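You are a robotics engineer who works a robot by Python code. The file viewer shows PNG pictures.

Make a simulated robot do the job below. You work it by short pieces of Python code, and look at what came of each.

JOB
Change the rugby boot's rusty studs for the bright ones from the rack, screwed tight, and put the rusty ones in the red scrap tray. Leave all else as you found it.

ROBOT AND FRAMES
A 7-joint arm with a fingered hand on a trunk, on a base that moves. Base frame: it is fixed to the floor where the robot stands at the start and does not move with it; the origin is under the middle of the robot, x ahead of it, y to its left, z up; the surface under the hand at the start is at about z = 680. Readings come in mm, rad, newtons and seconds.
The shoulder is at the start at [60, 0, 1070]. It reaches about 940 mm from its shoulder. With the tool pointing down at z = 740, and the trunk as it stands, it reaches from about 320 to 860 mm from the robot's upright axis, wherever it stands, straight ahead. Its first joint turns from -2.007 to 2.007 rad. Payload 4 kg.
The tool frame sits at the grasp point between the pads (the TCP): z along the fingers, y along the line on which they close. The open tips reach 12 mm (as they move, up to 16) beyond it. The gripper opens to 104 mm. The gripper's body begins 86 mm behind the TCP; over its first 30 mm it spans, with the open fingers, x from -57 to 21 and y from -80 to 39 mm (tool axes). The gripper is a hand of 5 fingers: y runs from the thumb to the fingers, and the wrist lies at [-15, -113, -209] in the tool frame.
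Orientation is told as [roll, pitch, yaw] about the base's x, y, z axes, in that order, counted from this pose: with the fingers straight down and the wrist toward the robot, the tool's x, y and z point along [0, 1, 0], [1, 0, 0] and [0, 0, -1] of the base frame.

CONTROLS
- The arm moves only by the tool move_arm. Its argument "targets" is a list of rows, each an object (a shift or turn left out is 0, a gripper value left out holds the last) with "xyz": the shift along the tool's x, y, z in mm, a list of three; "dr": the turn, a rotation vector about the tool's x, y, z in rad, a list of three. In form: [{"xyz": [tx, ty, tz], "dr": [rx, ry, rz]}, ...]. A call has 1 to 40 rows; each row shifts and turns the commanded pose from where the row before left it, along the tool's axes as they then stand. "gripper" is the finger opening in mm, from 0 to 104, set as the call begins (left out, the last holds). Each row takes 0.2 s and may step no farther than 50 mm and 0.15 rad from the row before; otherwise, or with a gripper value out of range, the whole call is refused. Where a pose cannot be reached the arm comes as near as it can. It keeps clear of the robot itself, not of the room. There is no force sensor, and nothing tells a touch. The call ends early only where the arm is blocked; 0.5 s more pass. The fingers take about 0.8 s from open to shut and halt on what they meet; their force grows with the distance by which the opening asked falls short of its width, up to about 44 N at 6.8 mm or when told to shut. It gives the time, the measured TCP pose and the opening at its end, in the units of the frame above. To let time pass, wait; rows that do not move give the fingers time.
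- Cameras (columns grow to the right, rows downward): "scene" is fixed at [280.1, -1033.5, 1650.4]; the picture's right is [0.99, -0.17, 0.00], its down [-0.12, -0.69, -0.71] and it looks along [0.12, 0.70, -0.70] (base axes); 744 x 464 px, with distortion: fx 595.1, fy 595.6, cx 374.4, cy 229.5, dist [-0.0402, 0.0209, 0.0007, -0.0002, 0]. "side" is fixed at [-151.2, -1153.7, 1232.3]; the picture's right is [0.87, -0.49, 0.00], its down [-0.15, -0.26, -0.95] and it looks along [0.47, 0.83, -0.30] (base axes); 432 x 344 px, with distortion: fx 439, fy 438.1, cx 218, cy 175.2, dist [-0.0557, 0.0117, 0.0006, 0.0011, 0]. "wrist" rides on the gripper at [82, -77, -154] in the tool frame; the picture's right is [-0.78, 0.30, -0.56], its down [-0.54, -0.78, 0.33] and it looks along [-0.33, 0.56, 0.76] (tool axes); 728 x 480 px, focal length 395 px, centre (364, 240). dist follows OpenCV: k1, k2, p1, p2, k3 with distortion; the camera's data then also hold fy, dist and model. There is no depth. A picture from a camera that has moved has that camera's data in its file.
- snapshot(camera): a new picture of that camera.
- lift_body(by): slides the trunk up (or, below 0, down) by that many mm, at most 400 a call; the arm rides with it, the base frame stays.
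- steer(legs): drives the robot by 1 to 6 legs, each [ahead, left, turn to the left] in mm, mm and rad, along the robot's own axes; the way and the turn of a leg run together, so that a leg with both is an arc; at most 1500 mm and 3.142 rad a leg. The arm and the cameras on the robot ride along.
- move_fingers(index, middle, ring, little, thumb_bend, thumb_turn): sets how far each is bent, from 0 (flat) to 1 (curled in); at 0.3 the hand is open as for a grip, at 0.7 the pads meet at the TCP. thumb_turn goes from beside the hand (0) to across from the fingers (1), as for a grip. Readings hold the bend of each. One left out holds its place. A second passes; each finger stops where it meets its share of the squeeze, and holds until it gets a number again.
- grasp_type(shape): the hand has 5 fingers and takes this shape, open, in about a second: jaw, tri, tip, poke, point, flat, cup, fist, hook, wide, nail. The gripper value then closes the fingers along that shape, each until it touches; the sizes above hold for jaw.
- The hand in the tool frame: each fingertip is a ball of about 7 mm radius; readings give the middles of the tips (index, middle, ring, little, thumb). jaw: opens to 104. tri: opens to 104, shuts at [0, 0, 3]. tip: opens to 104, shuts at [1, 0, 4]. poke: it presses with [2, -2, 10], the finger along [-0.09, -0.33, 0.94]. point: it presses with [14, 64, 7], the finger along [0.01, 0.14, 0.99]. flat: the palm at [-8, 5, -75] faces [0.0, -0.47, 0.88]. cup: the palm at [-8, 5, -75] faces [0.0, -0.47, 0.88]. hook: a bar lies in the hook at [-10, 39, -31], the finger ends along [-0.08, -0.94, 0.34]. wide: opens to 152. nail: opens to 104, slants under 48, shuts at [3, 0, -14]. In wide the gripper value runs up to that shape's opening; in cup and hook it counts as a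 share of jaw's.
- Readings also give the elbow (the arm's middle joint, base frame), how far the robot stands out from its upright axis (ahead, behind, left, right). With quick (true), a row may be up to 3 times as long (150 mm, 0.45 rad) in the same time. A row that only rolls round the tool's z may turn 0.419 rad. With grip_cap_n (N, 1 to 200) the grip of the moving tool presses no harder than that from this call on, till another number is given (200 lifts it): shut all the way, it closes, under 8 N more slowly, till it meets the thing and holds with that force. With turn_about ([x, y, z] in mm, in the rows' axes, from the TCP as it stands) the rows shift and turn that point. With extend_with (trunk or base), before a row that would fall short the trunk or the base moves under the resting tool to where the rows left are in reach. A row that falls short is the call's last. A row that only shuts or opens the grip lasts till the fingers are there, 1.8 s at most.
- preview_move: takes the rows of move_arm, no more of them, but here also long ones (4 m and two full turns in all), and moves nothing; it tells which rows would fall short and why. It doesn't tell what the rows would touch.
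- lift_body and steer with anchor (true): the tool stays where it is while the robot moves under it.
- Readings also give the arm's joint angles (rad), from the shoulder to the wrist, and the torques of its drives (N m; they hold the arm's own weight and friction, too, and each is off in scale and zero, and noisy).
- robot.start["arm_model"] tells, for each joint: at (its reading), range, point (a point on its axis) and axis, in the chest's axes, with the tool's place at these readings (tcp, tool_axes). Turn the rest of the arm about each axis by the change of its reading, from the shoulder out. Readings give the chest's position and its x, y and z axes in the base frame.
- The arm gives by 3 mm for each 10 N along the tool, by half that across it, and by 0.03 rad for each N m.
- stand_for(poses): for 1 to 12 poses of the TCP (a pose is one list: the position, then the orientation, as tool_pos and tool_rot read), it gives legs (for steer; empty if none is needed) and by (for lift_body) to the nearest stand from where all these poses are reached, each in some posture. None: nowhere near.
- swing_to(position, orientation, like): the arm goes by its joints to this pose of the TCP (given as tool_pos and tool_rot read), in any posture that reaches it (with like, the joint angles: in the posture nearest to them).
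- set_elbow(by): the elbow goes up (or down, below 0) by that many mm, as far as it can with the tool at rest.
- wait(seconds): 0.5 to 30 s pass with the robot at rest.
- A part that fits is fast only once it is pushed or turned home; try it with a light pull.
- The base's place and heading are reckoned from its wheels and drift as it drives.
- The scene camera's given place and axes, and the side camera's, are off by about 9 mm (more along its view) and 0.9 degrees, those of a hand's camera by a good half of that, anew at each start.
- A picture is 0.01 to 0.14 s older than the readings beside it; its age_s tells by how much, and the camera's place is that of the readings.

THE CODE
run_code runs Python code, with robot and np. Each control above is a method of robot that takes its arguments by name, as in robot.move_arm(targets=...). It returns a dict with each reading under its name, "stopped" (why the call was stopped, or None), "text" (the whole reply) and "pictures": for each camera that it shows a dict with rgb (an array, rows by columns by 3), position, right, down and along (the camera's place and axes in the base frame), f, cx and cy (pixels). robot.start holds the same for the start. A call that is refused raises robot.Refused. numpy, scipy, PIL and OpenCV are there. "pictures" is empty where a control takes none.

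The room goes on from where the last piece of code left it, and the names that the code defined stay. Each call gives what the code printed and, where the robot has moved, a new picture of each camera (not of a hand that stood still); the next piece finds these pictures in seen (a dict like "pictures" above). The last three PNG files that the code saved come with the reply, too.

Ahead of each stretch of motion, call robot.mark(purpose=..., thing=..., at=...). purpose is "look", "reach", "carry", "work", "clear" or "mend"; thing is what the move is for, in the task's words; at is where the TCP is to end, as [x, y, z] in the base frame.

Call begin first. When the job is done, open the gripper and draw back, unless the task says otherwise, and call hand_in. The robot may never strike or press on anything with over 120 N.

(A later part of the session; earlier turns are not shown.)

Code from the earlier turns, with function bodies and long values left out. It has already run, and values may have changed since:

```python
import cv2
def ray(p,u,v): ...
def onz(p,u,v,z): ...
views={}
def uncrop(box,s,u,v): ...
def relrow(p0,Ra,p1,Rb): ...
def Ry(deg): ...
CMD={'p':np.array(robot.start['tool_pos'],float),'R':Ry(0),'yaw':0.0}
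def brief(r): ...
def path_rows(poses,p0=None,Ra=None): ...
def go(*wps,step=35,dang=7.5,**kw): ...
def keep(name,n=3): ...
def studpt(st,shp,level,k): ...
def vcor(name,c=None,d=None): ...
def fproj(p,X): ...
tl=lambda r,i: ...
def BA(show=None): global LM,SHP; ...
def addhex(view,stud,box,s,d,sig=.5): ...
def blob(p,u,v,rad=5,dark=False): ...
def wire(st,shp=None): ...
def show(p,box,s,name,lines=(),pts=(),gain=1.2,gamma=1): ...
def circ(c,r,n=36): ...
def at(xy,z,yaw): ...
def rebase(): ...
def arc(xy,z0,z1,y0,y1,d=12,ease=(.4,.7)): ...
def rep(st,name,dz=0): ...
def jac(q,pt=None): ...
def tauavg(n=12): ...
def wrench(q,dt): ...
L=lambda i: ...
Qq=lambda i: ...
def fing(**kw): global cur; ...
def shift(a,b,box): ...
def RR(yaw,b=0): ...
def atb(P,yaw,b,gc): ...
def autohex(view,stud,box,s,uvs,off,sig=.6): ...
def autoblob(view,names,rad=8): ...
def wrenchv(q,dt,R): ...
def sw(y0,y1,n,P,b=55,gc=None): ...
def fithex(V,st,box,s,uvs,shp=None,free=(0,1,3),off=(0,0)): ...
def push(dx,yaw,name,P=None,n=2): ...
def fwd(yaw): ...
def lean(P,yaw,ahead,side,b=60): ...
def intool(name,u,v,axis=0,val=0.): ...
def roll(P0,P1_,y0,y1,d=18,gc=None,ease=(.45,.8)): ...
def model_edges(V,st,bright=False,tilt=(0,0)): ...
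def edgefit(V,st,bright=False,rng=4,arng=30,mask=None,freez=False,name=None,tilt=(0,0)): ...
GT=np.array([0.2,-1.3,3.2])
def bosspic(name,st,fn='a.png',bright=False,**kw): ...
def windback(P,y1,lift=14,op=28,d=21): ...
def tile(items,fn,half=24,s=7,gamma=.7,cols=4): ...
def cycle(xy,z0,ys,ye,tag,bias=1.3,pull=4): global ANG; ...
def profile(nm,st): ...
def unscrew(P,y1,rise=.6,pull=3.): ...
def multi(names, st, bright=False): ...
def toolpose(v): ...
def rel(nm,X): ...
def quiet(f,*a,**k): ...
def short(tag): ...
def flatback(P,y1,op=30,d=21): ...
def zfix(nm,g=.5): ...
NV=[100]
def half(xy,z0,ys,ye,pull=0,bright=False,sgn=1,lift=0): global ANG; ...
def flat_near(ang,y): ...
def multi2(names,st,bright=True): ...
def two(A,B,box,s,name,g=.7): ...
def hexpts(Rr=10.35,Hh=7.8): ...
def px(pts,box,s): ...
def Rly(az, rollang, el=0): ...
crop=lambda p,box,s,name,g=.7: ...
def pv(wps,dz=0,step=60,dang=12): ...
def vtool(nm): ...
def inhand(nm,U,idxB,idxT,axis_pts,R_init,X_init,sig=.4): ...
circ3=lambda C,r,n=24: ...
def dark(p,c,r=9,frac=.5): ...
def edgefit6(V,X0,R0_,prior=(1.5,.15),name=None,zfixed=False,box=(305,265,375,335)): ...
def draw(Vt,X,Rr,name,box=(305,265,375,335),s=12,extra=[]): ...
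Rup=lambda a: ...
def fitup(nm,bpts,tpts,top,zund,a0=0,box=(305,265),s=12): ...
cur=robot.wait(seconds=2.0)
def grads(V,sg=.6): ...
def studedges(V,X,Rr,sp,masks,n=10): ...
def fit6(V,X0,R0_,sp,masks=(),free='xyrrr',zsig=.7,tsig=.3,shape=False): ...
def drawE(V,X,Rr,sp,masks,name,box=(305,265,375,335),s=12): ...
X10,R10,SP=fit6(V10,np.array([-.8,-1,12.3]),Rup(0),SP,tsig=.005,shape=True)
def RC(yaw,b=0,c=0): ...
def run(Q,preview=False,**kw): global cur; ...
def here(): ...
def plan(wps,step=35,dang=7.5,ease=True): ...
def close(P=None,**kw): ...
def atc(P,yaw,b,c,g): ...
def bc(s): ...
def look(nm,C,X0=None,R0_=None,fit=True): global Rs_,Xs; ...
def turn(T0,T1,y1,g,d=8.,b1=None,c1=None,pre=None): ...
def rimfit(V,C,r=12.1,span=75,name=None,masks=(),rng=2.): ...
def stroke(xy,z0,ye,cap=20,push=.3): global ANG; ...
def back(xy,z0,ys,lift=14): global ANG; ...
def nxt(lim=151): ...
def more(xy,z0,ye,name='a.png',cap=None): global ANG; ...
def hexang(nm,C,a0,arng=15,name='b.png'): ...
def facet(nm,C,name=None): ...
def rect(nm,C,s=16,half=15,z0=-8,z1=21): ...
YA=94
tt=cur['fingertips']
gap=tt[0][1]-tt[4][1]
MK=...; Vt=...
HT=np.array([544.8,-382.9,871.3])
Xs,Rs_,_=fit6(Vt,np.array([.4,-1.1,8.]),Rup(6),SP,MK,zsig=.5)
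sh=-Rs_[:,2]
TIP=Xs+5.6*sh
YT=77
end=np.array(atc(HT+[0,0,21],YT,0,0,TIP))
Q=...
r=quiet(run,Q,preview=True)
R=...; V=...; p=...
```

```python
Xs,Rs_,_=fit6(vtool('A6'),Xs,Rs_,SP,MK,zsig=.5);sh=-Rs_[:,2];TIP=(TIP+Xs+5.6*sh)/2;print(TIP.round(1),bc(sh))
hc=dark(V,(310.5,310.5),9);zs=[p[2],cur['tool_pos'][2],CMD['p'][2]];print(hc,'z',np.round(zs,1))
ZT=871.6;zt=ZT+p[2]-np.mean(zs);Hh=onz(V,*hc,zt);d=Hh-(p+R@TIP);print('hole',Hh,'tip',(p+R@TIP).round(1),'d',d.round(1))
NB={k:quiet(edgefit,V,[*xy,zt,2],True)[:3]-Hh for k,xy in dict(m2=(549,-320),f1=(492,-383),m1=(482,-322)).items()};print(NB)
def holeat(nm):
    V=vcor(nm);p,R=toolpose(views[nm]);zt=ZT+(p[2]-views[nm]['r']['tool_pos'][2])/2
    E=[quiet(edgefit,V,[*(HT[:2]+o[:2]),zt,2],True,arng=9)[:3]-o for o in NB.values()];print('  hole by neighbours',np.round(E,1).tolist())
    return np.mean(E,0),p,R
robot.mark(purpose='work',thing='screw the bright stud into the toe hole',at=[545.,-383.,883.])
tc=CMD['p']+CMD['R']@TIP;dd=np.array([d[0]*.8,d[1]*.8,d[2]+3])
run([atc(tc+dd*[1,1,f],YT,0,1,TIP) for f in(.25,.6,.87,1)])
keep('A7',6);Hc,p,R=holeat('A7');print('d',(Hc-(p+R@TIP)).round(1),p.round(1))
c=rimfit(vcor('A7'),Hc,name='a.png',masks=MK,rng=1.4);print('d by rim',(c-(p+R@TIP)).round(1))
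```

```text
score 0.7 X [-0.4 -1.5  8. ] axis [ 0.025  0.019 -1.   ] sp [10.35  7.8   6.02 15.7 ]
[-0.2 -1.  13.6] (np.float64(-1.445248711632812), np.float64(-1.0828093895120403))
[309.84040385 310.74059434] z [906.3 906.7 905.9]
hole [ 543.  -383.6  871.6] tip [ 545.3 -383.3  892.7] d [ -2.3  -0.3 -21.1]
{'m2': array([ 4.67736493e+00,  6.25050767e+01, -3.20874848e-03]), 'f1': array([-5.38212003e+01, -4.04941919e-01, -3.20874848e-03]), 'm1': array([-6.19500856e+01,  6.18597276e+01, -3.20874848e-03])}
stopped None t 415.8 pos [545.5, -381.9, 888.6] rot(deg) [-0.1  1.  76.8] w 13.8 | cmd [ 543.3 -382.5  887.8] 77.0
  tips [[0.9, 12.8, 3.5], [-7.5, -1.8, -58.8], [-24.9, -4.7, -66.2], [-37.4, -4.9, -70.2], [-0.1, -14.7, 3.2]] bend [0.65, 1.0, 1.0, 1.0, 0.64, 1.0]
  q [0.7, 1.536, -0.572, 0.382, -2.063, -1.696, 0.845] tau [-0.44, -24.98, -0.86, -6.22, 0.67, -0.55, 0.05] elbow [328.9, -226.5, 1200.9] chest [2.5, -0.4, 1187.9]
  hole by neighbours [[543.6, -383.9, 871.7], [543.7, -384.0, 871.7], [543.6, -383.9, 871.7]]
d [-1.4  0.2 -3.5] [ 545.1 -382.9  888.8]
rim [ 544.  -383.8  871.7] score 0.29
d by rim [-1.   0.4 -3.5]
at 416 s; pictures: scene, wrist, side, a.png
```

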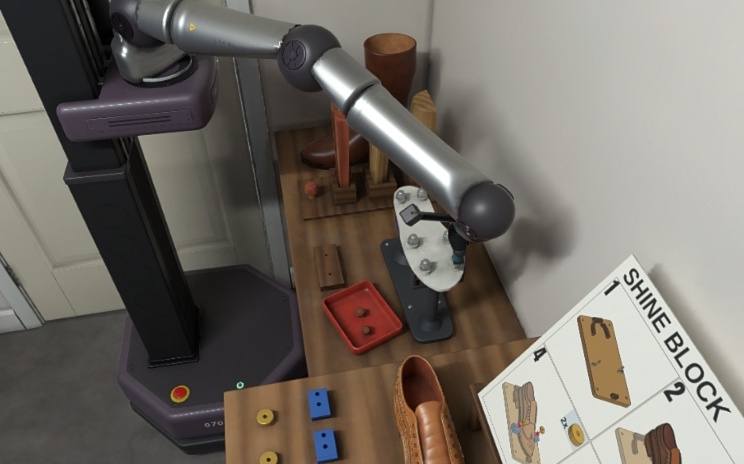

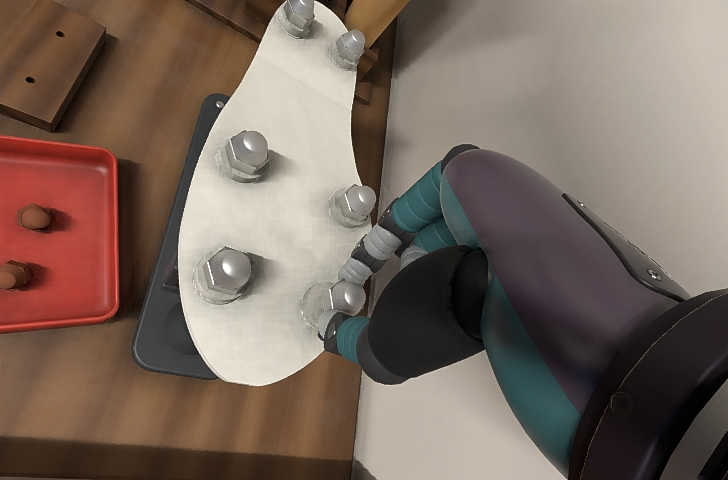

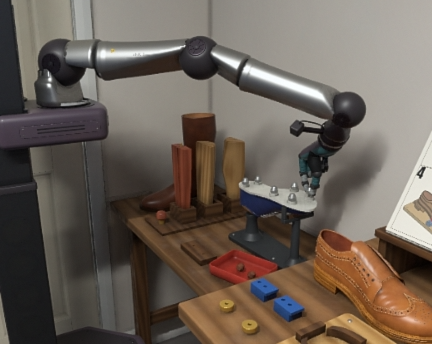

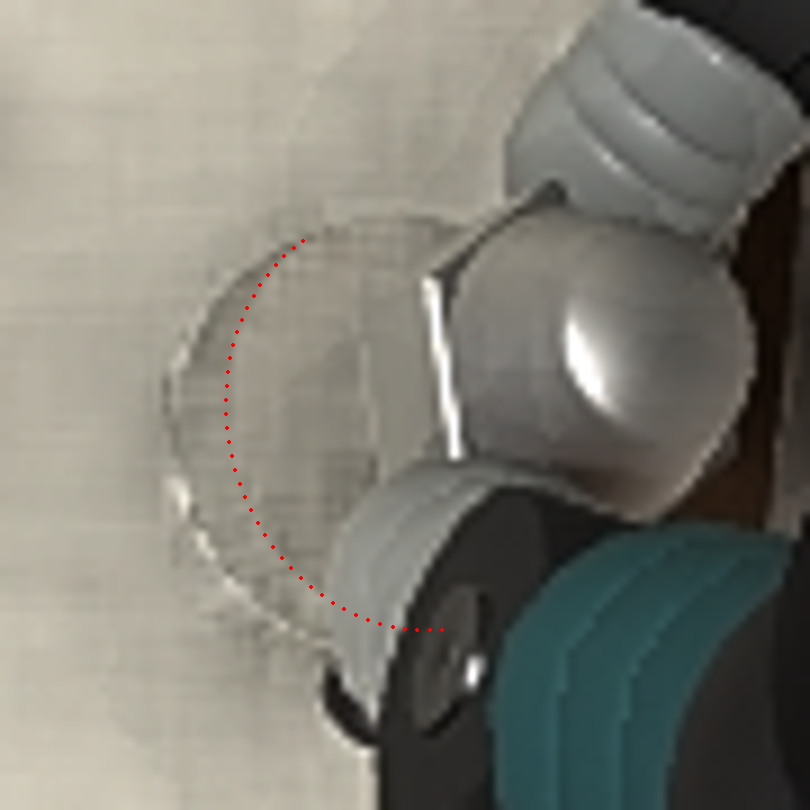

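```python
tc=CMD['p']+CMD['R']@TIP;d=np.array([-1.3,.3,-6.3])
run([atc(tc+d*[1,1,f],YT,0,0,TIP) for f in(.15,.45,.75,1)])
def look2(nm):
    global Xs,Rs_
    keep(nm,5);Hc,p,R=holeat(nm);Xs,Rs_,_=fit6(vtool(nm),Xs,Rs_,SP,MK,zsig=.7);drawE(vtool(nm),Xs,Rs_,SP,MK,'b.png')
    print('underside-boss',(p+R@Xs-Hc).round(1),'axis',(R@Rs_[:,2]).round(2),'corner az',np.degrees(np.arctan2(*(R@Rs_[:,0])[[1,0]])).round(1),'z',p[2].round(1),cur['tool_pos'][2],CMD['p'][2].round(1))
look2('A8');two(views['A7'],views['A8'],(295,265,375,345),9,'a.png',1.2)
```

```text
stopped None t 417.0 pos [542.7, -381.8, 883.2] rot(deg) [-0.1 -0.1 77. ] w 14.0 | cmd [ 541.9 -382.5  881.5] 77.0
  tips [[0.9, 12.8, 3.5], [-7.5, -1.8, -58.8], [-24.9, -4.7, -66.2], [-37.4, -4.9, -70.2], [-0.1, -14.7, 3.2]] bend [0.65, 1.0, 1.0, 1.0, 0.64, 1.0]
  q [0.716, 1.56, -0.567, 0.347, -2.056, -1.71, 0.853] tau [-0.97, -23.53, -1.02, -4.89, 0.35, -0.4, -0.03] elbow [324.0, -229.3, 1193.0] chest [2.2, -0.2, 1188.0]
  hole by neighbours [[542.4, -382.5, 870.8], [542.9, -383.0, 870.8], [542.6, -383.4, 870.8]]
score 0.59 X [-0.8 -1.2  8. ] axis [ 0.017 -0.002 -1.   ] sp [10.35  7.8   6.02 15.7 ]
underside-boss [0.9 0.7 2.8] axis [-0.02  0.    1.  ] corner az 164.4 z 881.7 883.2 881.5
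at 417 s; pictures: scene, wrist, side, b.png, a.png
```

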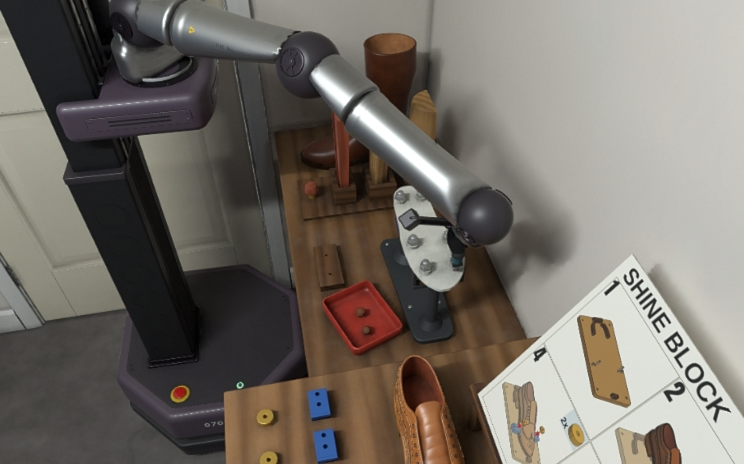

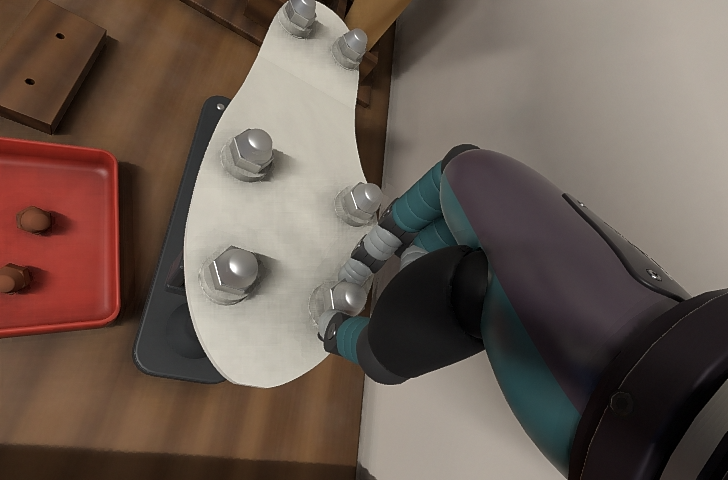

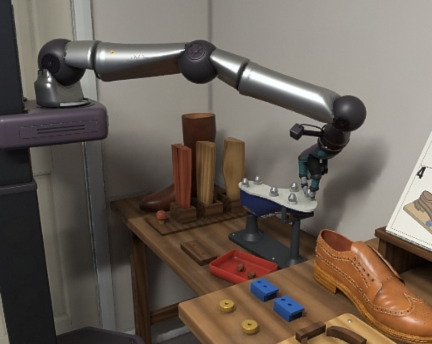

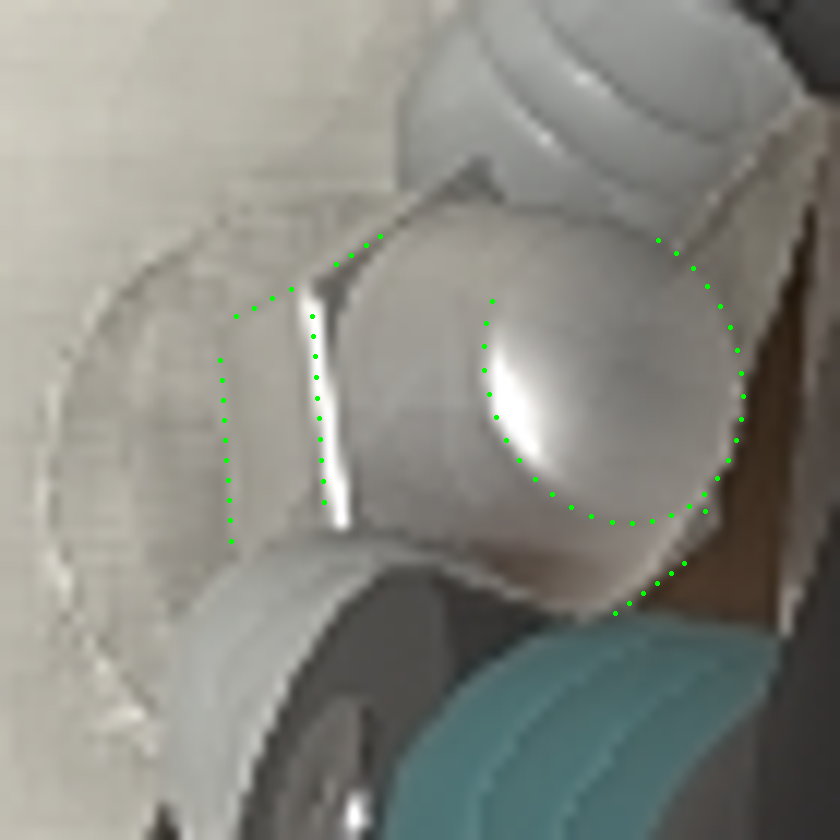

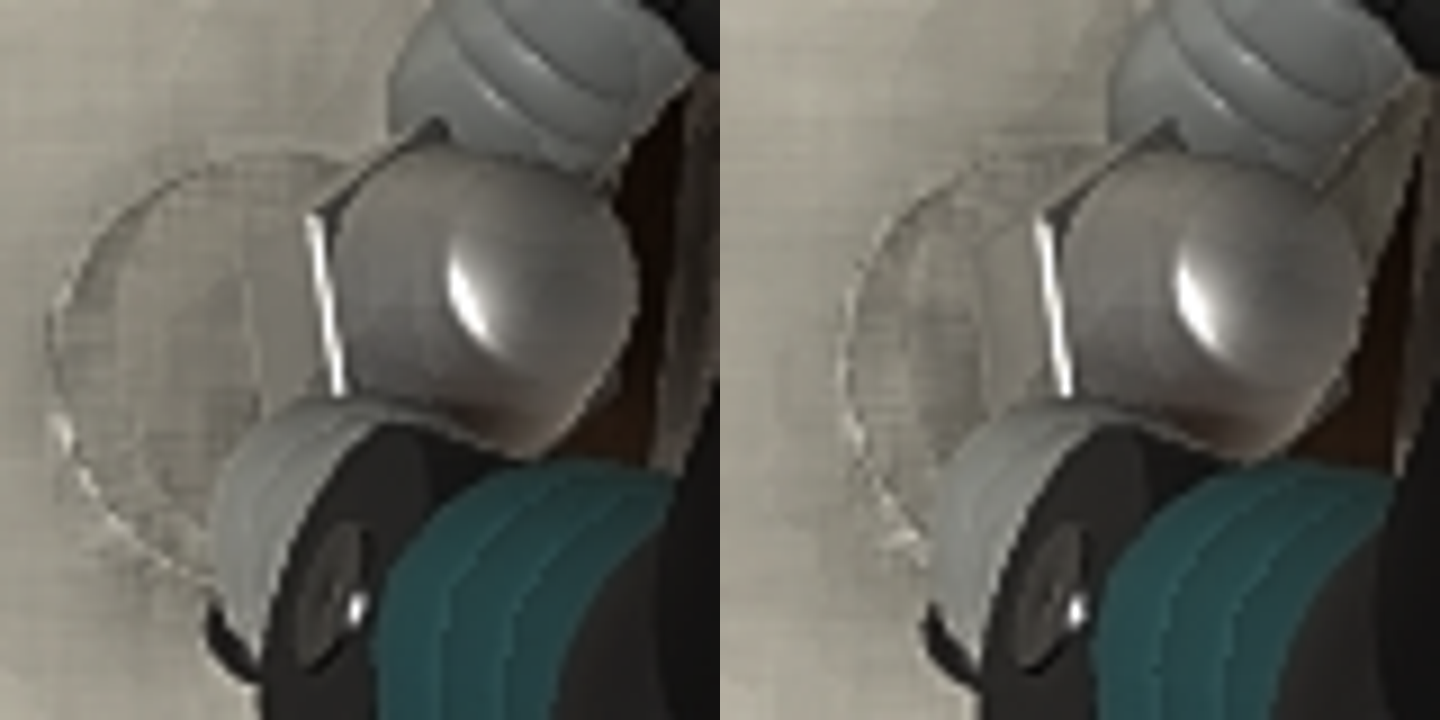

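```python
TIP=np.array([-.4,-1.1,13.6]);tc=CMD['p']+CMD['R']@TIP;print(tc.round(1))
T0=tc+[0,0,-.7];T1=np.array([542.4,-383.4,T0[2]-.4])
Q=[atc(T0,YT,0,0,TIP)]+turn(T0,T1,-104,TIP,d=12)
r=quiet(run,Q,preview=True);print(r['text'][:100])
if r['text'].startswith('every'):
    run(Q);look2('A9');c=fproj(vcor('A9'),HT);show(vcor('A9'),(295,265,375,345),9,'a.png',gamma=1.1,gain=1.1)
```

```text
[ 542.  -383.6  867.9]
every row is in reach
fingertips at the last pose, as now bent (base frame): [[542.0, -396.0, 877.0]
stopped None t 421.4 pos [543.9, -383.5, 883.3] rot(deg) [ 4.000e-01 -1.000e-01 -1.039e+02] w 13.7 | cmd [ 542.5 -384.6  880.4] -104.0
  tips [[0.9, 12.8, 3.5], [-7.5, -1.8, -58.8], [-24.9, -4.7, -66.2], [-37.4, -4.9, -70.2], [1.3, -14.9, 3.6]] bend [0.65, 1.0, 1.0, 1.0, 0.65, 1.0]
  q [0.449, 1.121, -0.082, 1.241, -0.824, 0.794, 1.936] tau [-0.05, -18.82, -1.3, -3.86, -0.1, 0.84, -0.07] elbow [344.3, -137.2, 1340.4] chest [1.5, -1.7, 1187.6]
  hole by neighbours [[541.3, -383.4, 870.7], [545.4, -379.0, 870.7], [540.8, -384.4, 870.7]]
score 0.76 X [ 0.6 -0.8  7.8] axis [ 0.006  0.009 -1.   ] sp [10.35  7.8   6.02 15.7 ]
underside-boss [1.1 0.2 3.1] axis [-0.   -0.01  1.  ] corner az -14.1 z 881.5 883.3 880.4
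at 421 s; pictures: scene, wrist, side, b.png, a.png
```

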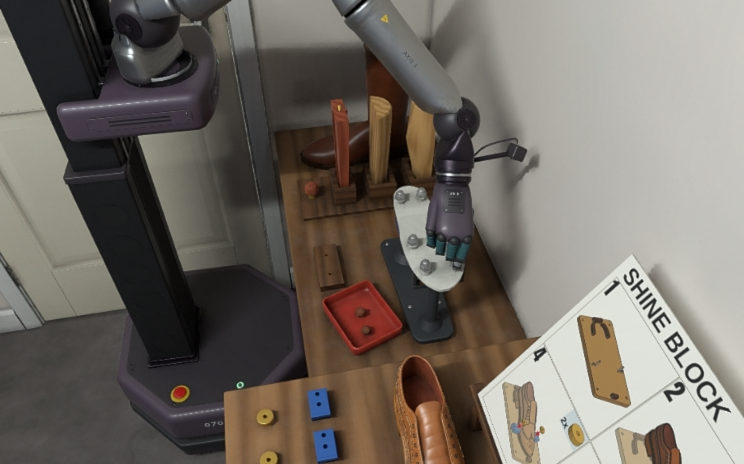

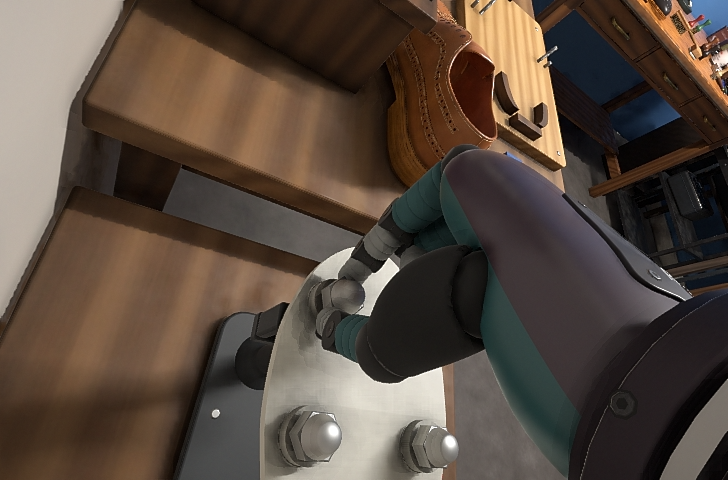

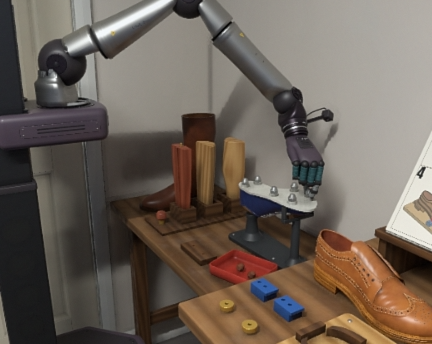

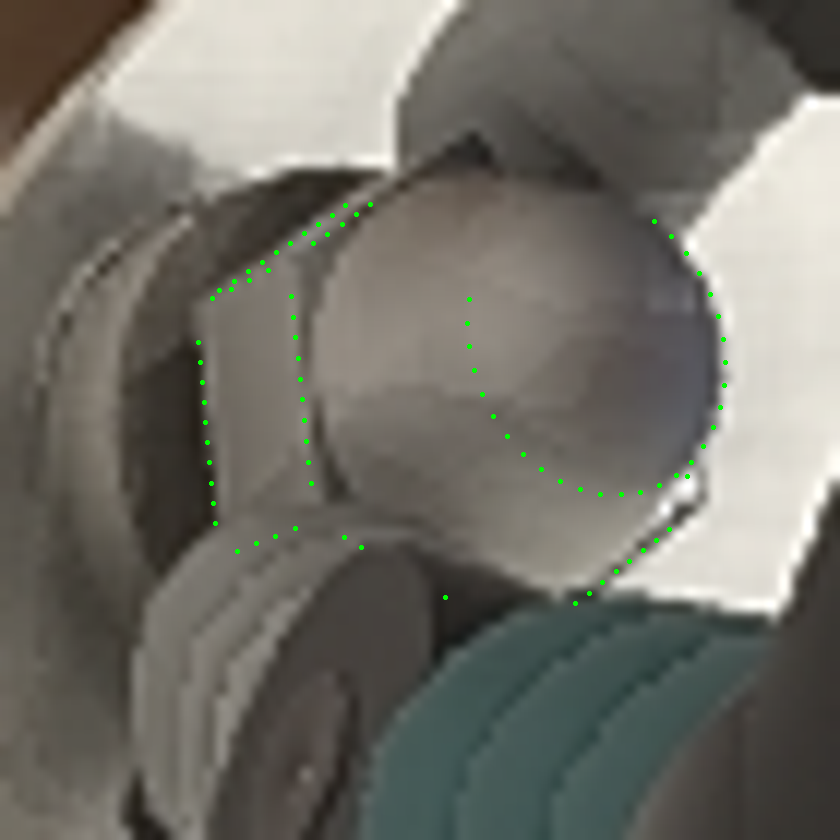

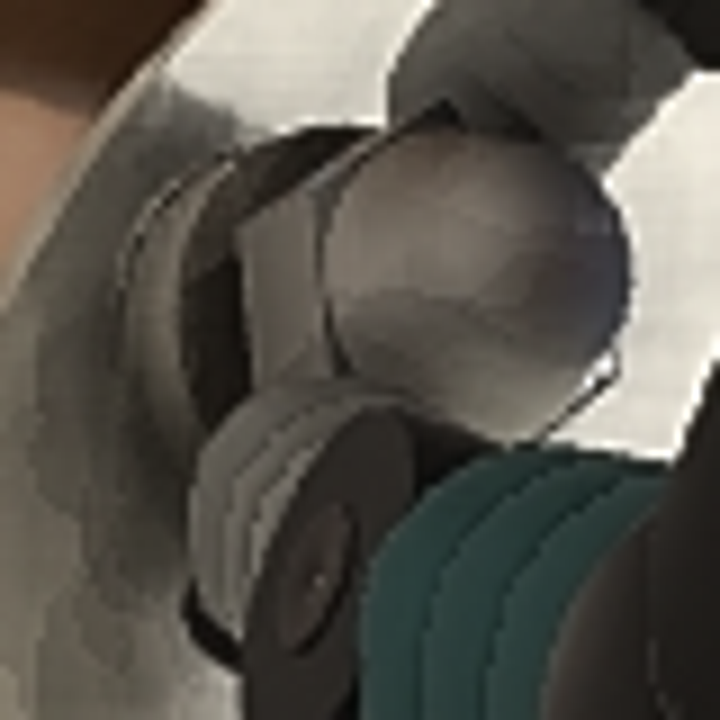

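```python
CMD['p'][0]+=1.6;CMD['p'][2]+=.6
ANG=-14.;A0=-1273.;XT=(544.2,-383.3);ZT=871.5
def nxt2(lim=79): 
    fl=ANG+30+60*np.floor((lim+14-ANG-30)/60);return min(fl,lim)
if back(XT,ZT,nxt2(),lift=0) and stroke(XT,ZT,-104): back(XT,ZT,nxt2(),lift=0)
```

```text
regrip W125 yaw 76 hex [ 545.6 -382.4  874.3   -4.3] in tool [-0.2 -1.6  8.1] z err -0.2 stop None
 closed t 426.9 stop None w 11.2 err [-0.8  0.3 -0.8] tips [1.0, 10.6, 4.7] [0.0, -14.5, 3.1] elbow [318.4, -233.9, 1199.5]
 turned t 430.9 stop None w 10.9 err [0.2 1.2 1. ] tips [2.4, 10.5, 3.9] [1.6, -14.7, 2.8] elbow [345.3, -136.8, 1338.5]
 -> W126 ANG -198 turns left 2.99 in tool [ 2.1 -1.   7.7]
regrip W127 yaw 72 hex [ 546.1 -381.5  873.9 -193.3] in tool [-1.6 -1.2  8.6] z err 0.5 stop None
at 434 s; pictures: scene, wrist, side, a.png, b.png
```

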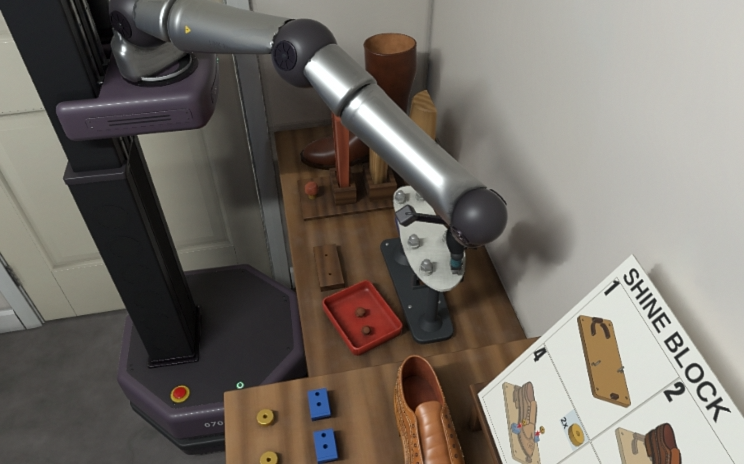

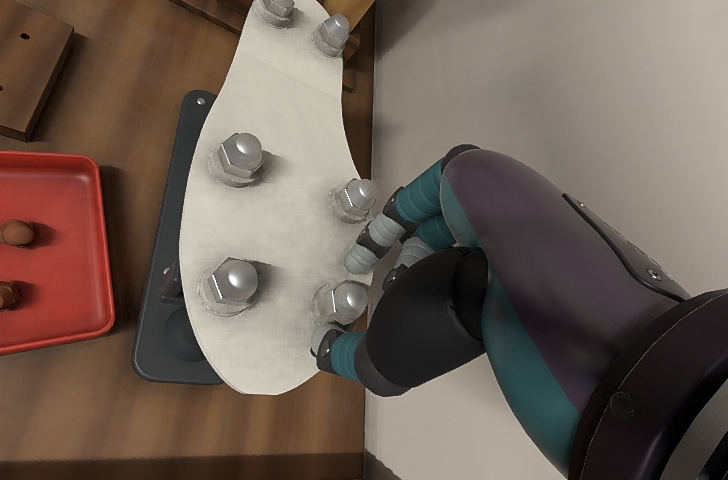

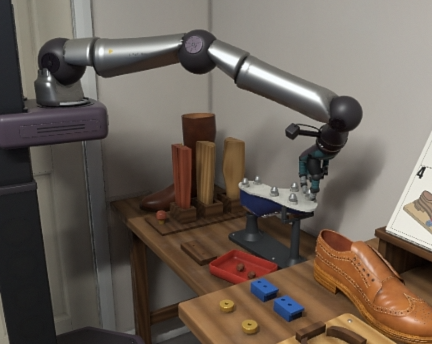

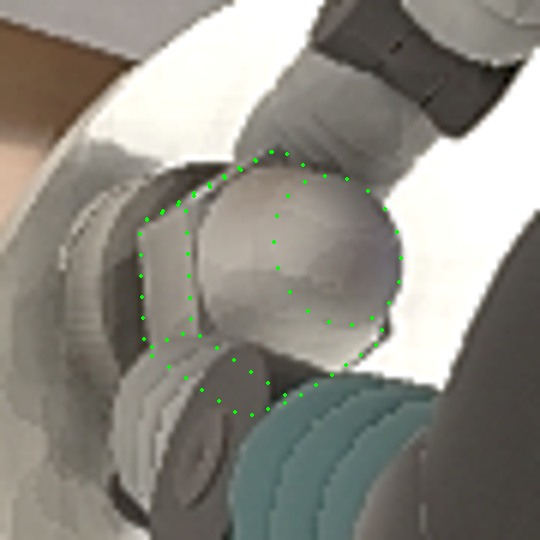

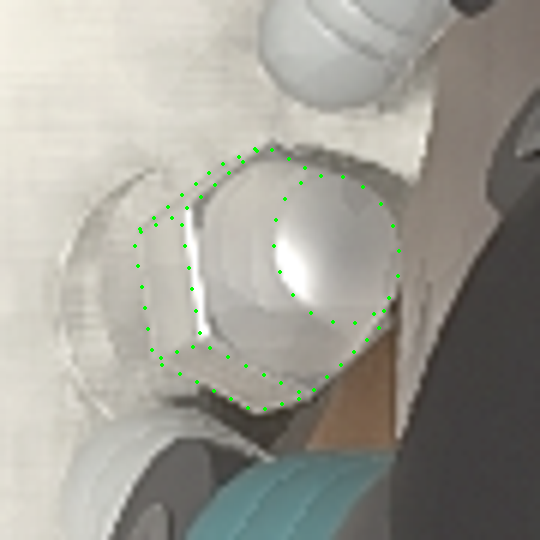

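```python
XT=(545.3,-382.9)
for i in range(4):
    if not(stroke(XT,ZT,-104) and back(XT,ZT,nxt2(),lift=0)): break
two(views['W125'],views['W%d'%NV[0]],(295,265,375,345),9,'s.png',1.2)
```

```text
closed t 435.9 stop None w 12.3 err [ 0.8  2.  -0.3] tips [1.3, 10.8, 4.3] [0.3, -16.4, 2.0] elbow [319.0, -234.2, 1214.2]
 turned t 439.3 stop None w 11.7 err [0.8 0.6 0.1] tips [1.3, 10.8, 4.3] [0.1, -15.1, 2.1] elbow [343.8, -136.2, 1338.4]
 -> W128 ANG -367 turns left 2.52 in tool [-0.5 -1.6  7. ]
regrip W129 yaw 79 hex [ 545.5 -382.   873.5 -369. ] in tool [ 0.6 -3.2  5.7] z err -1.8 stop None
 closed t 445.1 stop None w 11.9 err [ 1.6  1.7 -0.1] tips [1.2, 10.5, 4.4] [0.2, -17.5, 2.3] elbow [318.5, -237.9, 1186.4]
 turned t 448.8 stop None w 9.6 err [-2.  -0.1  0.3] tips [0.7, 10.1, 3.9] [2.2, -15.4, 2.9] elbow [340.9, -145.3, 1338.8]
 -> W130 ANG -555 turns left 1.99 in tool [ 0.9 -0.6  8.9]
regrip W131 yaw 75 hex [ 544.2 -383.2  873.1 -557.1] in tool [ 0.8 -3.2  7.6] z err 0.4 stop None
 closed t 454.4 stop None w 11.0 err [-0.   1.1  0.5] tips [2.3, 9.3, 3.7] [-0.9, -16.6, 3.4] elbow [321.8, -232.2, 1209.1]
 turned t 457.9 stop None w 11.1 err [-3.4  0.2  1. ] tips [0.8, 10.8, 3.5] [3.2, -15.4, 2.8] elbow [347.0, -135.1, 1341.5]
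 -> W132 ANG -740 turns left 1.48 in tool [ 2.4 -1.7  7.8]
regrip W133 yaw 70 hex [ 544.9 -383.7  872.7 -740.5] in tool [-1.1 -2.6  8. ] z err -0.2 stop None
 closed t 463.1 stop None w 13.0 err [-1.1  2.3 -0.5] tips [1.0, 11.0, 3.8] [0.5, -16.7, 2.9] elbow [323.4, -228.1, 1219.3]
 turned t 466.6 stop None w 10.5 err [ 0.1 -1.9  1.7] tips [1.1, 10.2, 3.9] [3.1, -15.0, 3.0] elbow [347.6, -133.0, 1337.0]
 -> W134 ANG -931 turns left 0.95 in tool [0.5 0.5 9. ]
regrip W135 yaw 59 hex [ 542.5 -382.8  872.3 -921.4] in tool [ 0.5 -3.3  7. ] z err -0.0 stop None
at 470 s; pictures: scene, wrist, side, a.png, b.png, s.png
```

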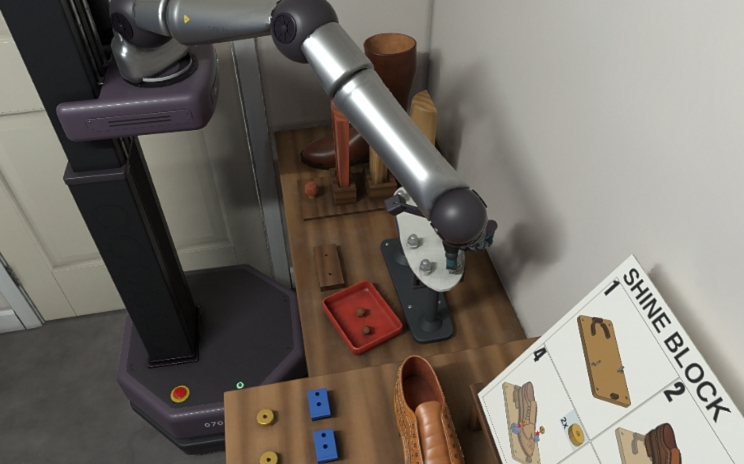

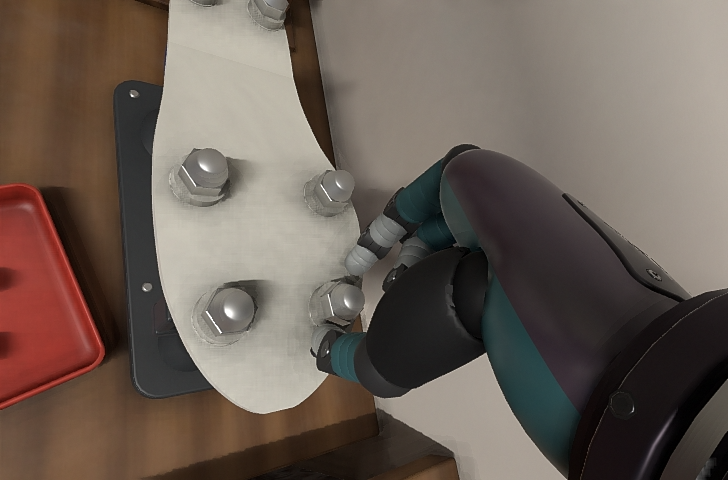

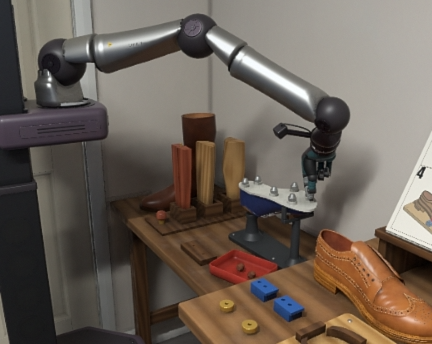

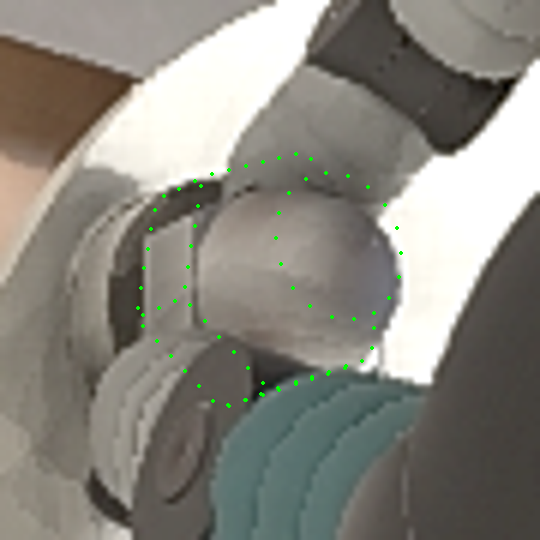

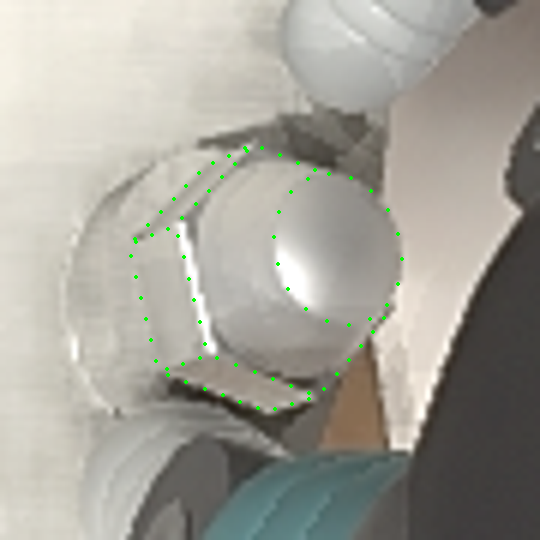

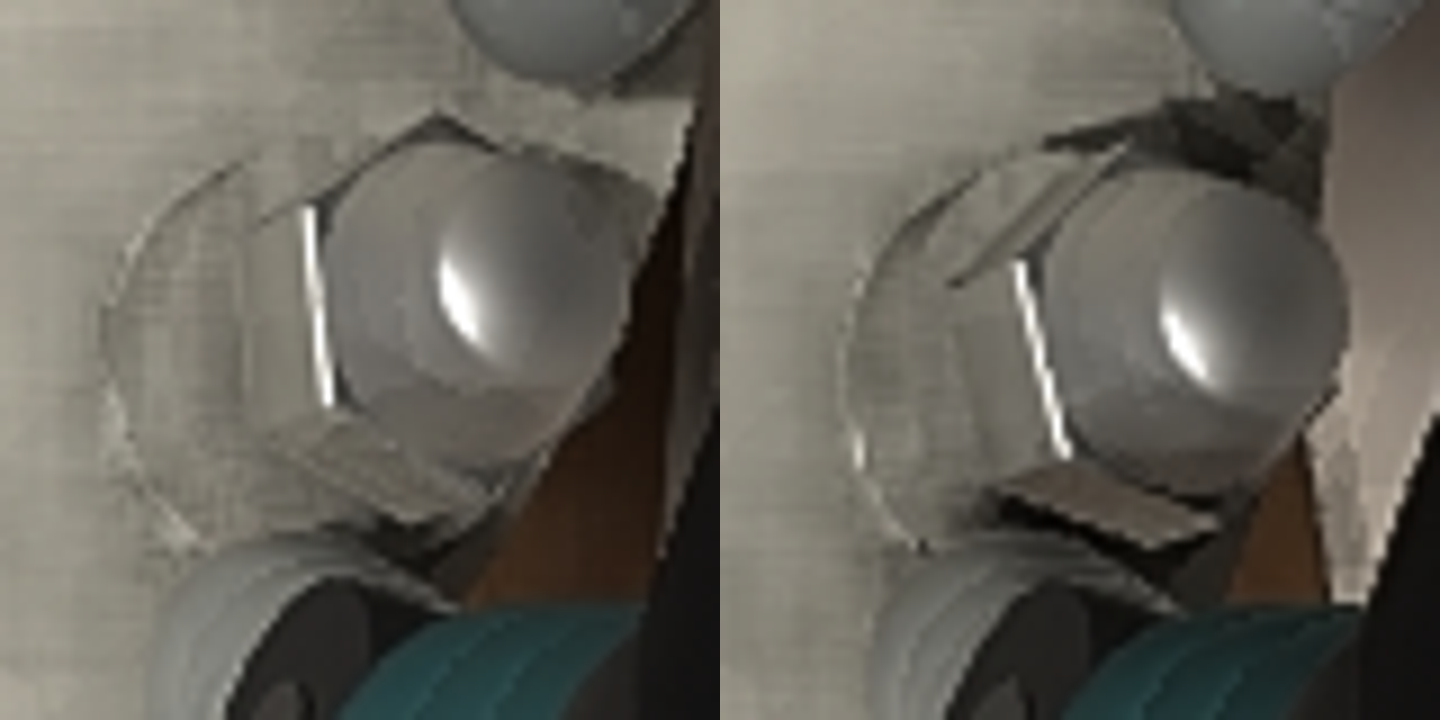

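```python
XT=(544.9,-383.6)
if stroke(XT,ZT,-104):
    ANG=min(max(ANG,-1100),-1085)
    if back(XT,ZT,nxt2(),lift=0) and stroke(XT,ZT,CMD['yaw']-115,cap=30):
        for k in range(3):
            ye=max(CMD['yaw']-(28,20,20)[k],-104)
            lag=more(XT,ZT,ye,'b.png')
            if lag>12 or abs(cur['fingertips'][4][0])>4.5 or ye<=-104: break
```

```text
closed t 471.6 stop None w 12.0 err [-0.4  2.3  0.4] tips [0.2, 10.0, 4.3] [-1.2, -17.0, 3.1] elbow [324.1, -225.5, 1249.1]
 turned t 474.8 stop None w 10.5 err [ 0.4 -0.6  1.3] tips [3.0, 8.3, 4.5] [0.7, -15.8, 2.3] elbow [344.2, -136.0, 1338.8]
 -> W136 ANG -1090 turns left 0.51 in tool [ 0.2 -2.1  8.9]
regrip W137 yaw 79 hex [  545.3  -381.5   871.9 -1088.5] in tool [ 0.4 -2.5  7.6] z err -0.5 stop None
 closed t 479.6 stop None w 15.3 err [1.1 1.3 0. ] tips [0.3, 10.9, 3.5] [-0.6, -17.9, 3.6] elbow [320.6, -234.0, 1186.2]
 turned t 482.4 stop None w 9.8 err [0.1 0.1 1.8] tips [1.8, 10.1, 3.6] [-1.4, -15.8, 2.7] elbow [331.4, -134.2, 1363.1]
 -> W138 ANG -1199 turns left 0.2 in tool [ 0.1 -1.5 10. ]
 turned t 483.6 stop None w 8.3 err [0.1 0.1 1.1] tips [1.4, 8.7, 3.7] [0.7, -15.4, 3.6] elbow [330.0, -137.0, 1365.7]
  tau [-0.46, -16.01, -0.22, -1.9, 0.17, 0.32, -0.15]
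 -> W139 yaw -64 ANG -1229 lag -2 in tool [ 1.6 -1.2  8.9]
 turned t 484.7 stop None w 8.2 err [-1.4 -1.1  1.3] tips [1.4, 8.7, 3.7] [-0.6, -16.3, 2.6] elbow [332.0, -134.9, 1355.6]
  tau [-1.41, -17.54, -0.51, -2.64, 0.37, 0.55, -0.08]
 -> W140 yaw -84 ANG -1248 lag 1 in tool [ 0.2 -1.6 10.6]
 turned t 485.8 stop None w 7.9 err [-0.5 -1.1  1.4] tips [1.9, 8.9, 3.6] [-3.7, -15.0, 1.7] elbow [345.2, -138.1, 1340.5]
  tau [-0.44, -17.62, -0.19, -1.17, 0.73, 1.89, -0.31]
 -> W141 yaw -104 ANG -1257 lag 11 in tool [-0.9 -2.   9.7]
at 486 s; pictures: scene, wrist, side, a.png, b.png
```

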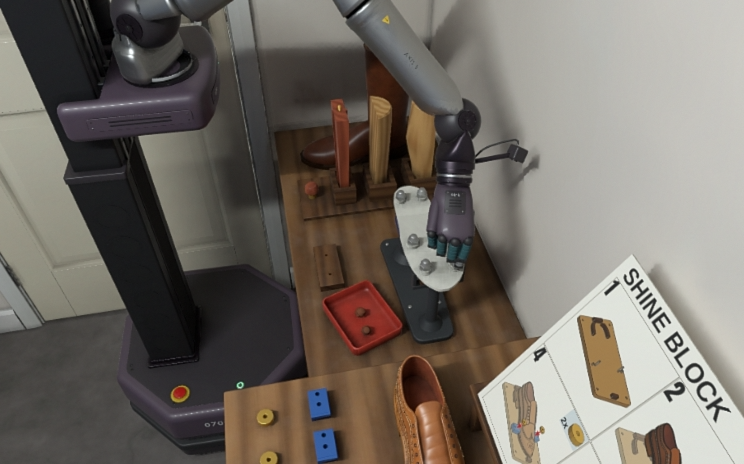

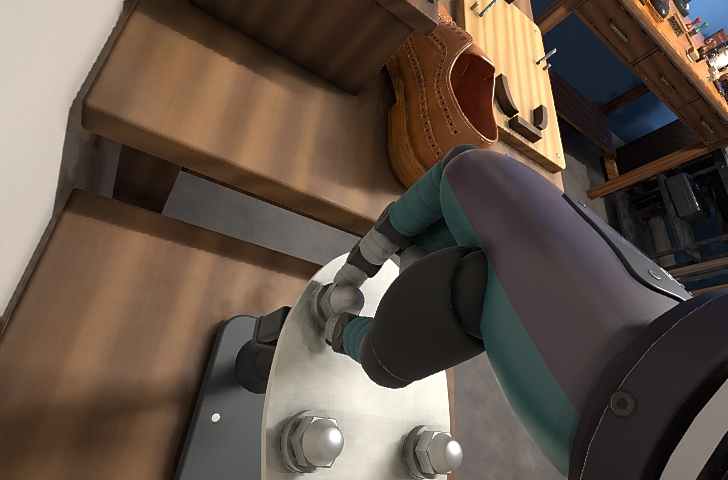

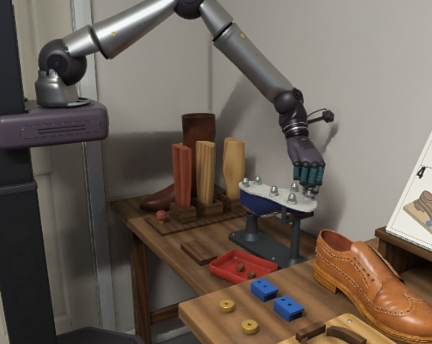

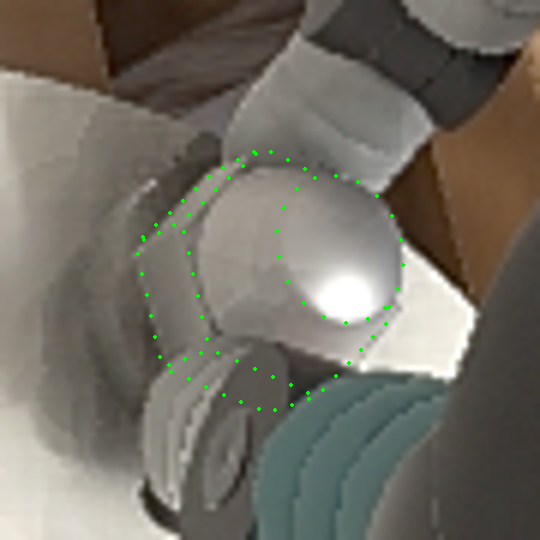

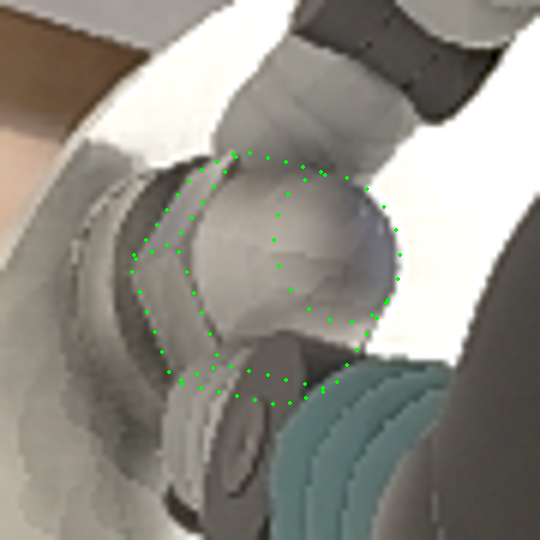

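```python
Vt=vtool('A9')
def onx(u,v,x):
    o,d=ray(Vt,u,v);P_=o+d*(x-o[0])/d[0];return P_.round(1),np.linalg.norm(P_-o)/395
show(Vt,(300,130,520,400),4,'a.png',gamma=.6)
for nm,u_,v_,x in(('th tip',330,323,.5),('th IP',336,334,0),('th prox',350,338,0),('th MCP',378,345,0),('th bulge',425,305,0),('ix tip',352,272,1),('ix DIP',366,256,2),('ix PIP',397,220,4),('ix MCP',455,175,8)): print(nm,onx(u_,v_,x))
```

```text
th tip (array([  0.5, -13.7,   6.4]), np.float64(0.49208273327296276))
th IP (array([  0. , -20.8,  -3.2]), np.float64(0.4654851672489462))
th prox (array([  0. , -24.9, -17.6]), np.float64(0.43131259483657647))
th MCP (array([  0. , -31. , -40.5]), np.float64(0.3783829350288742))
th bulge (array([  0. , -19.1, -62.1]), np.float64(0.3489887874508145))
ix tip (array([ 1. , 14.6,  2.7]), np.float64(0.5137251355701971))
ix DIP (array([ 2. , 20.1, -8.4]), np.float64(0.4974261026862523))
ix PIP (array([  4. ,  31.6, -30.8]), np.float64(0.4704480636721335))
ix MCP (array([  8. ,  32.3, -71.4]), np.float64(0.4027017186203132))
at 486 s; pictures: a.png
```

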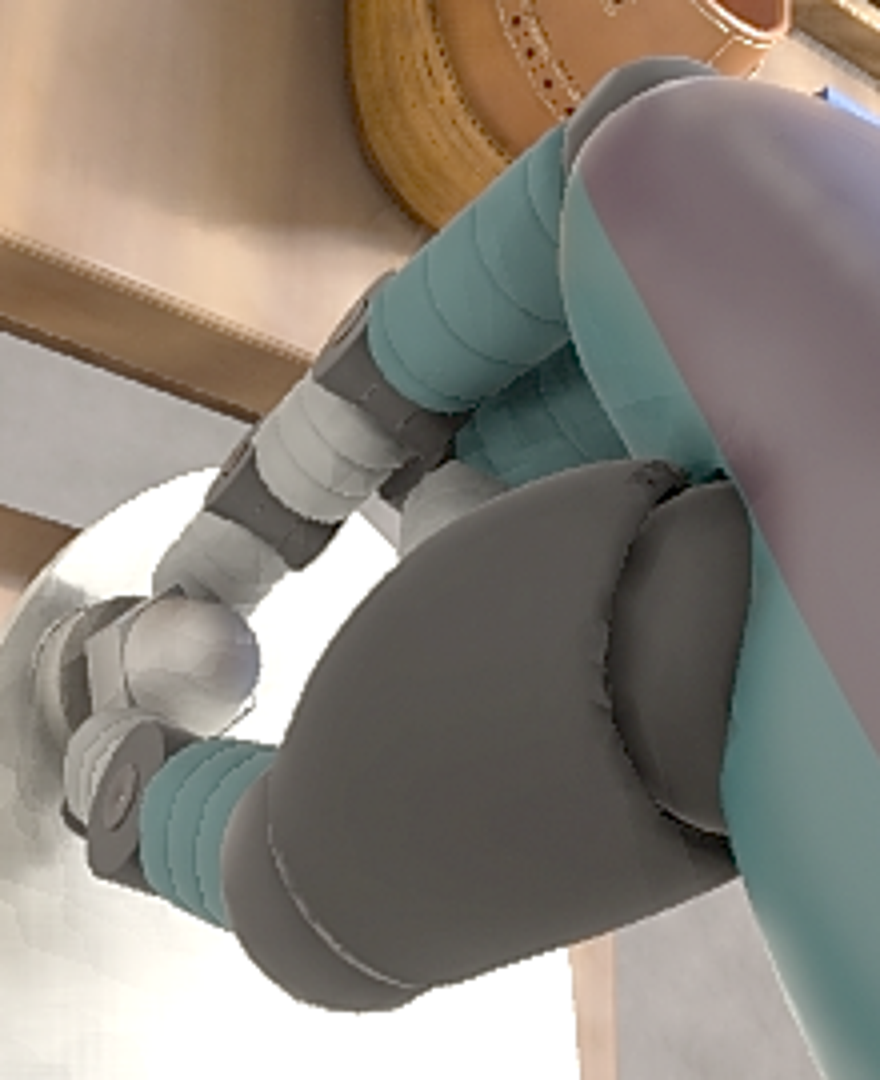

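```python
def chain(pts,n=5):
    pts=np.array(pts,float);return np.concatenate([np.linspace(a,b,n) for a,b in zip(pts[:-1],pts[1:])])
HM=np.concatenate([chain([(0,-17,2,7),(0,-25,-12,9),(0,-30,-28,10),(0,-34,-45,12.5),(1,-24,-66,22)]),chain([(1,14,3,6.5),(2,22,-8,7.5),(4,35,-31,9),(8,32,-71,11)]),
 chain([(-8,-2,-56,7),(-11,10,-36,7),(-13,33,-34,8),(-10,32,-78,10)]),chain([(-25,-5,-62,7),(-29,5,-42,7),(-33,26,-38,8),(-30,28,-82,10)]),chain([(-37,-6,-68,6),(-42,-2,-50,6.5),(-46,14,-45,7.5),(-48,20,-83,10)]),
 chain([(81,-84,-174,24),(40,-85,-170,8)]),chain([(-15,-60,-130,36),(-15,-113,-209,48)])])
OB={'m1':(482,-322,871.5),'m2':(549,-320,871.5),'f1':(491,-383.5,871.5),'h1':(486,-183,855.6),'h2':(530,-181,855.6)}
sole=np.array([(470,-170),(480,-250),(465,-320),(470,-380),(490,-420),(515,-432),(545,-415),(563,-380),(568,-320),(545,-250),(548,-170)],np.float32)
def clear(P_,yaw,b,c=0):
    R_=RC(yaw,b,c);Wd=P_+(HM[:,:3]-GT)@R_.T;r=HM[:,3];out={}
    for k,o in OB.items():
        S_=np.array([[*o[:2],o[2]+z,rr] for z,rr in((-3,12),(3,10.3),(7,9),(11.5,7))])
        out[k]=(np.linalg.norm(Wd[:,None]-S_[None,:,:3],axis=2)-r[:,None]-S_[None,:,3]).min()
    dd=np.array([-cv2.pointPolygonTest(sole,(float(w[0]),float(w[1])),True) for w in Wd]);out['sole']=(np.hypot(np.maximum(dd,0),np.maximum(Wd[:,2]-865,0))-r)[3:].min() 
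    out['wall']=(694-Wd[:,0]-r).min();out['poster']=(Wd[:,1]+640-r).min()
    k=min([q for q in out if q!='sole'],key=out.get);return '%s %.0f sole %.0f'%(k,out[k],out['sole'])
PT=np.array([544.5,-383.3,876.0])
for b in(60,55,50,45,40,-35,-45):
    print(b,[(y,clear(PT,y,b)) for y in((93,73,53,33,20,5,-10,-27,-45,-67) if b>0 else(20,5,-10,-27,-45,-67))])
```

```text
60 [(93, 'f1 9 sole 4'), (73, 'f1 -0 sole 4'), (53, 'f1 -3 sole 4'), (33, 'm2 -2 sole 4'), (20, 'm2 2 sole 4'), (5, 'f1 13 sole 4'), (-10, 'h1 -1 sole 4'), (-27, 'm2 -2 sole 4'), (-45, 'm2 1 sole 4'), (-67, 'wall -21 sole 4')]
55 [(93, 'f1 12 sole 4'), (73, 'f1 4 sole 4'), (53, 'f1 1 sole 4'), (33, 'm2 2 sole 4'), (20, 'm2 7 sole 4'), (5, 'f1 13 sole 4'), (-10, 'm2 7 sole 4'), (-27, 'm2 3 sole 4'), (-45, 'm2 5 sole 4'), (-67, 'wall -18 sole 4')]
50 [(93, 'f1 16 sole 4'), (73, 'f1 8 sole 4'), (53, 'f1 4 sole 4'), (33, 'f1 5 sole 4'), (20, 'f1 9 sole 4'), (5, 'f1 13 sole 4'), (-10, 'm2 12 sole 4'), (-27, 'm2 8 sole 4'), (-45, 'm2 9 sole 4'), (-67, 'wall -15 sole 4')]
45 [(93, 'f1 20 sole 4'), (73, 'f1 13 sole 4'), (53, 'm2 8 sole 4'), (33, 'f1 6 sole 4'), (20, 'f1 9 sole 4'), (5, 'f1 13 sole 4'), (-10, 'm2 17 sole 4'), (-27, 'm2 13 sole 4'), (-45, 'm2 12 sole 4'), (-67, 'wall -10 sole 4')]
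40 [(93, 'f1 24 sole 4'), (73, 'm2 16 sole 4'), (53, 'm2 10 sole 4'), (33, 'f1 8 sole 4'), (20, 'f1 10 sole 4'), (5, 'f1 13 sole 4'), (-10, 'f1 18 sole 4'), (-27, 'm2 18 sole 4'), (-45, 'm2 16 sole 4'), (-67, 'wall -4 sole 4')]
-35 [(20, 'f1 21 sole 5'), (5, 'f1 16 sole 5'), (-10, 'f1 12 sole 5'), (-27, 'f1 10 sole 5'), (-45, 'f1 12 sole 5'), (-67, 'f1 15 sole 5')]
-45 [(20, 'poster 19 sole 5'), (5, 'f1 16 sole 5'), (-10, 'f1 12 sole 5'), (-27, 'f1 7 sole 5'), (-45, 'f1 6 sole 5'), (-67, 'f1 12 sole 5')]
at 486 s; pictures: none, as the robot has not moved
```

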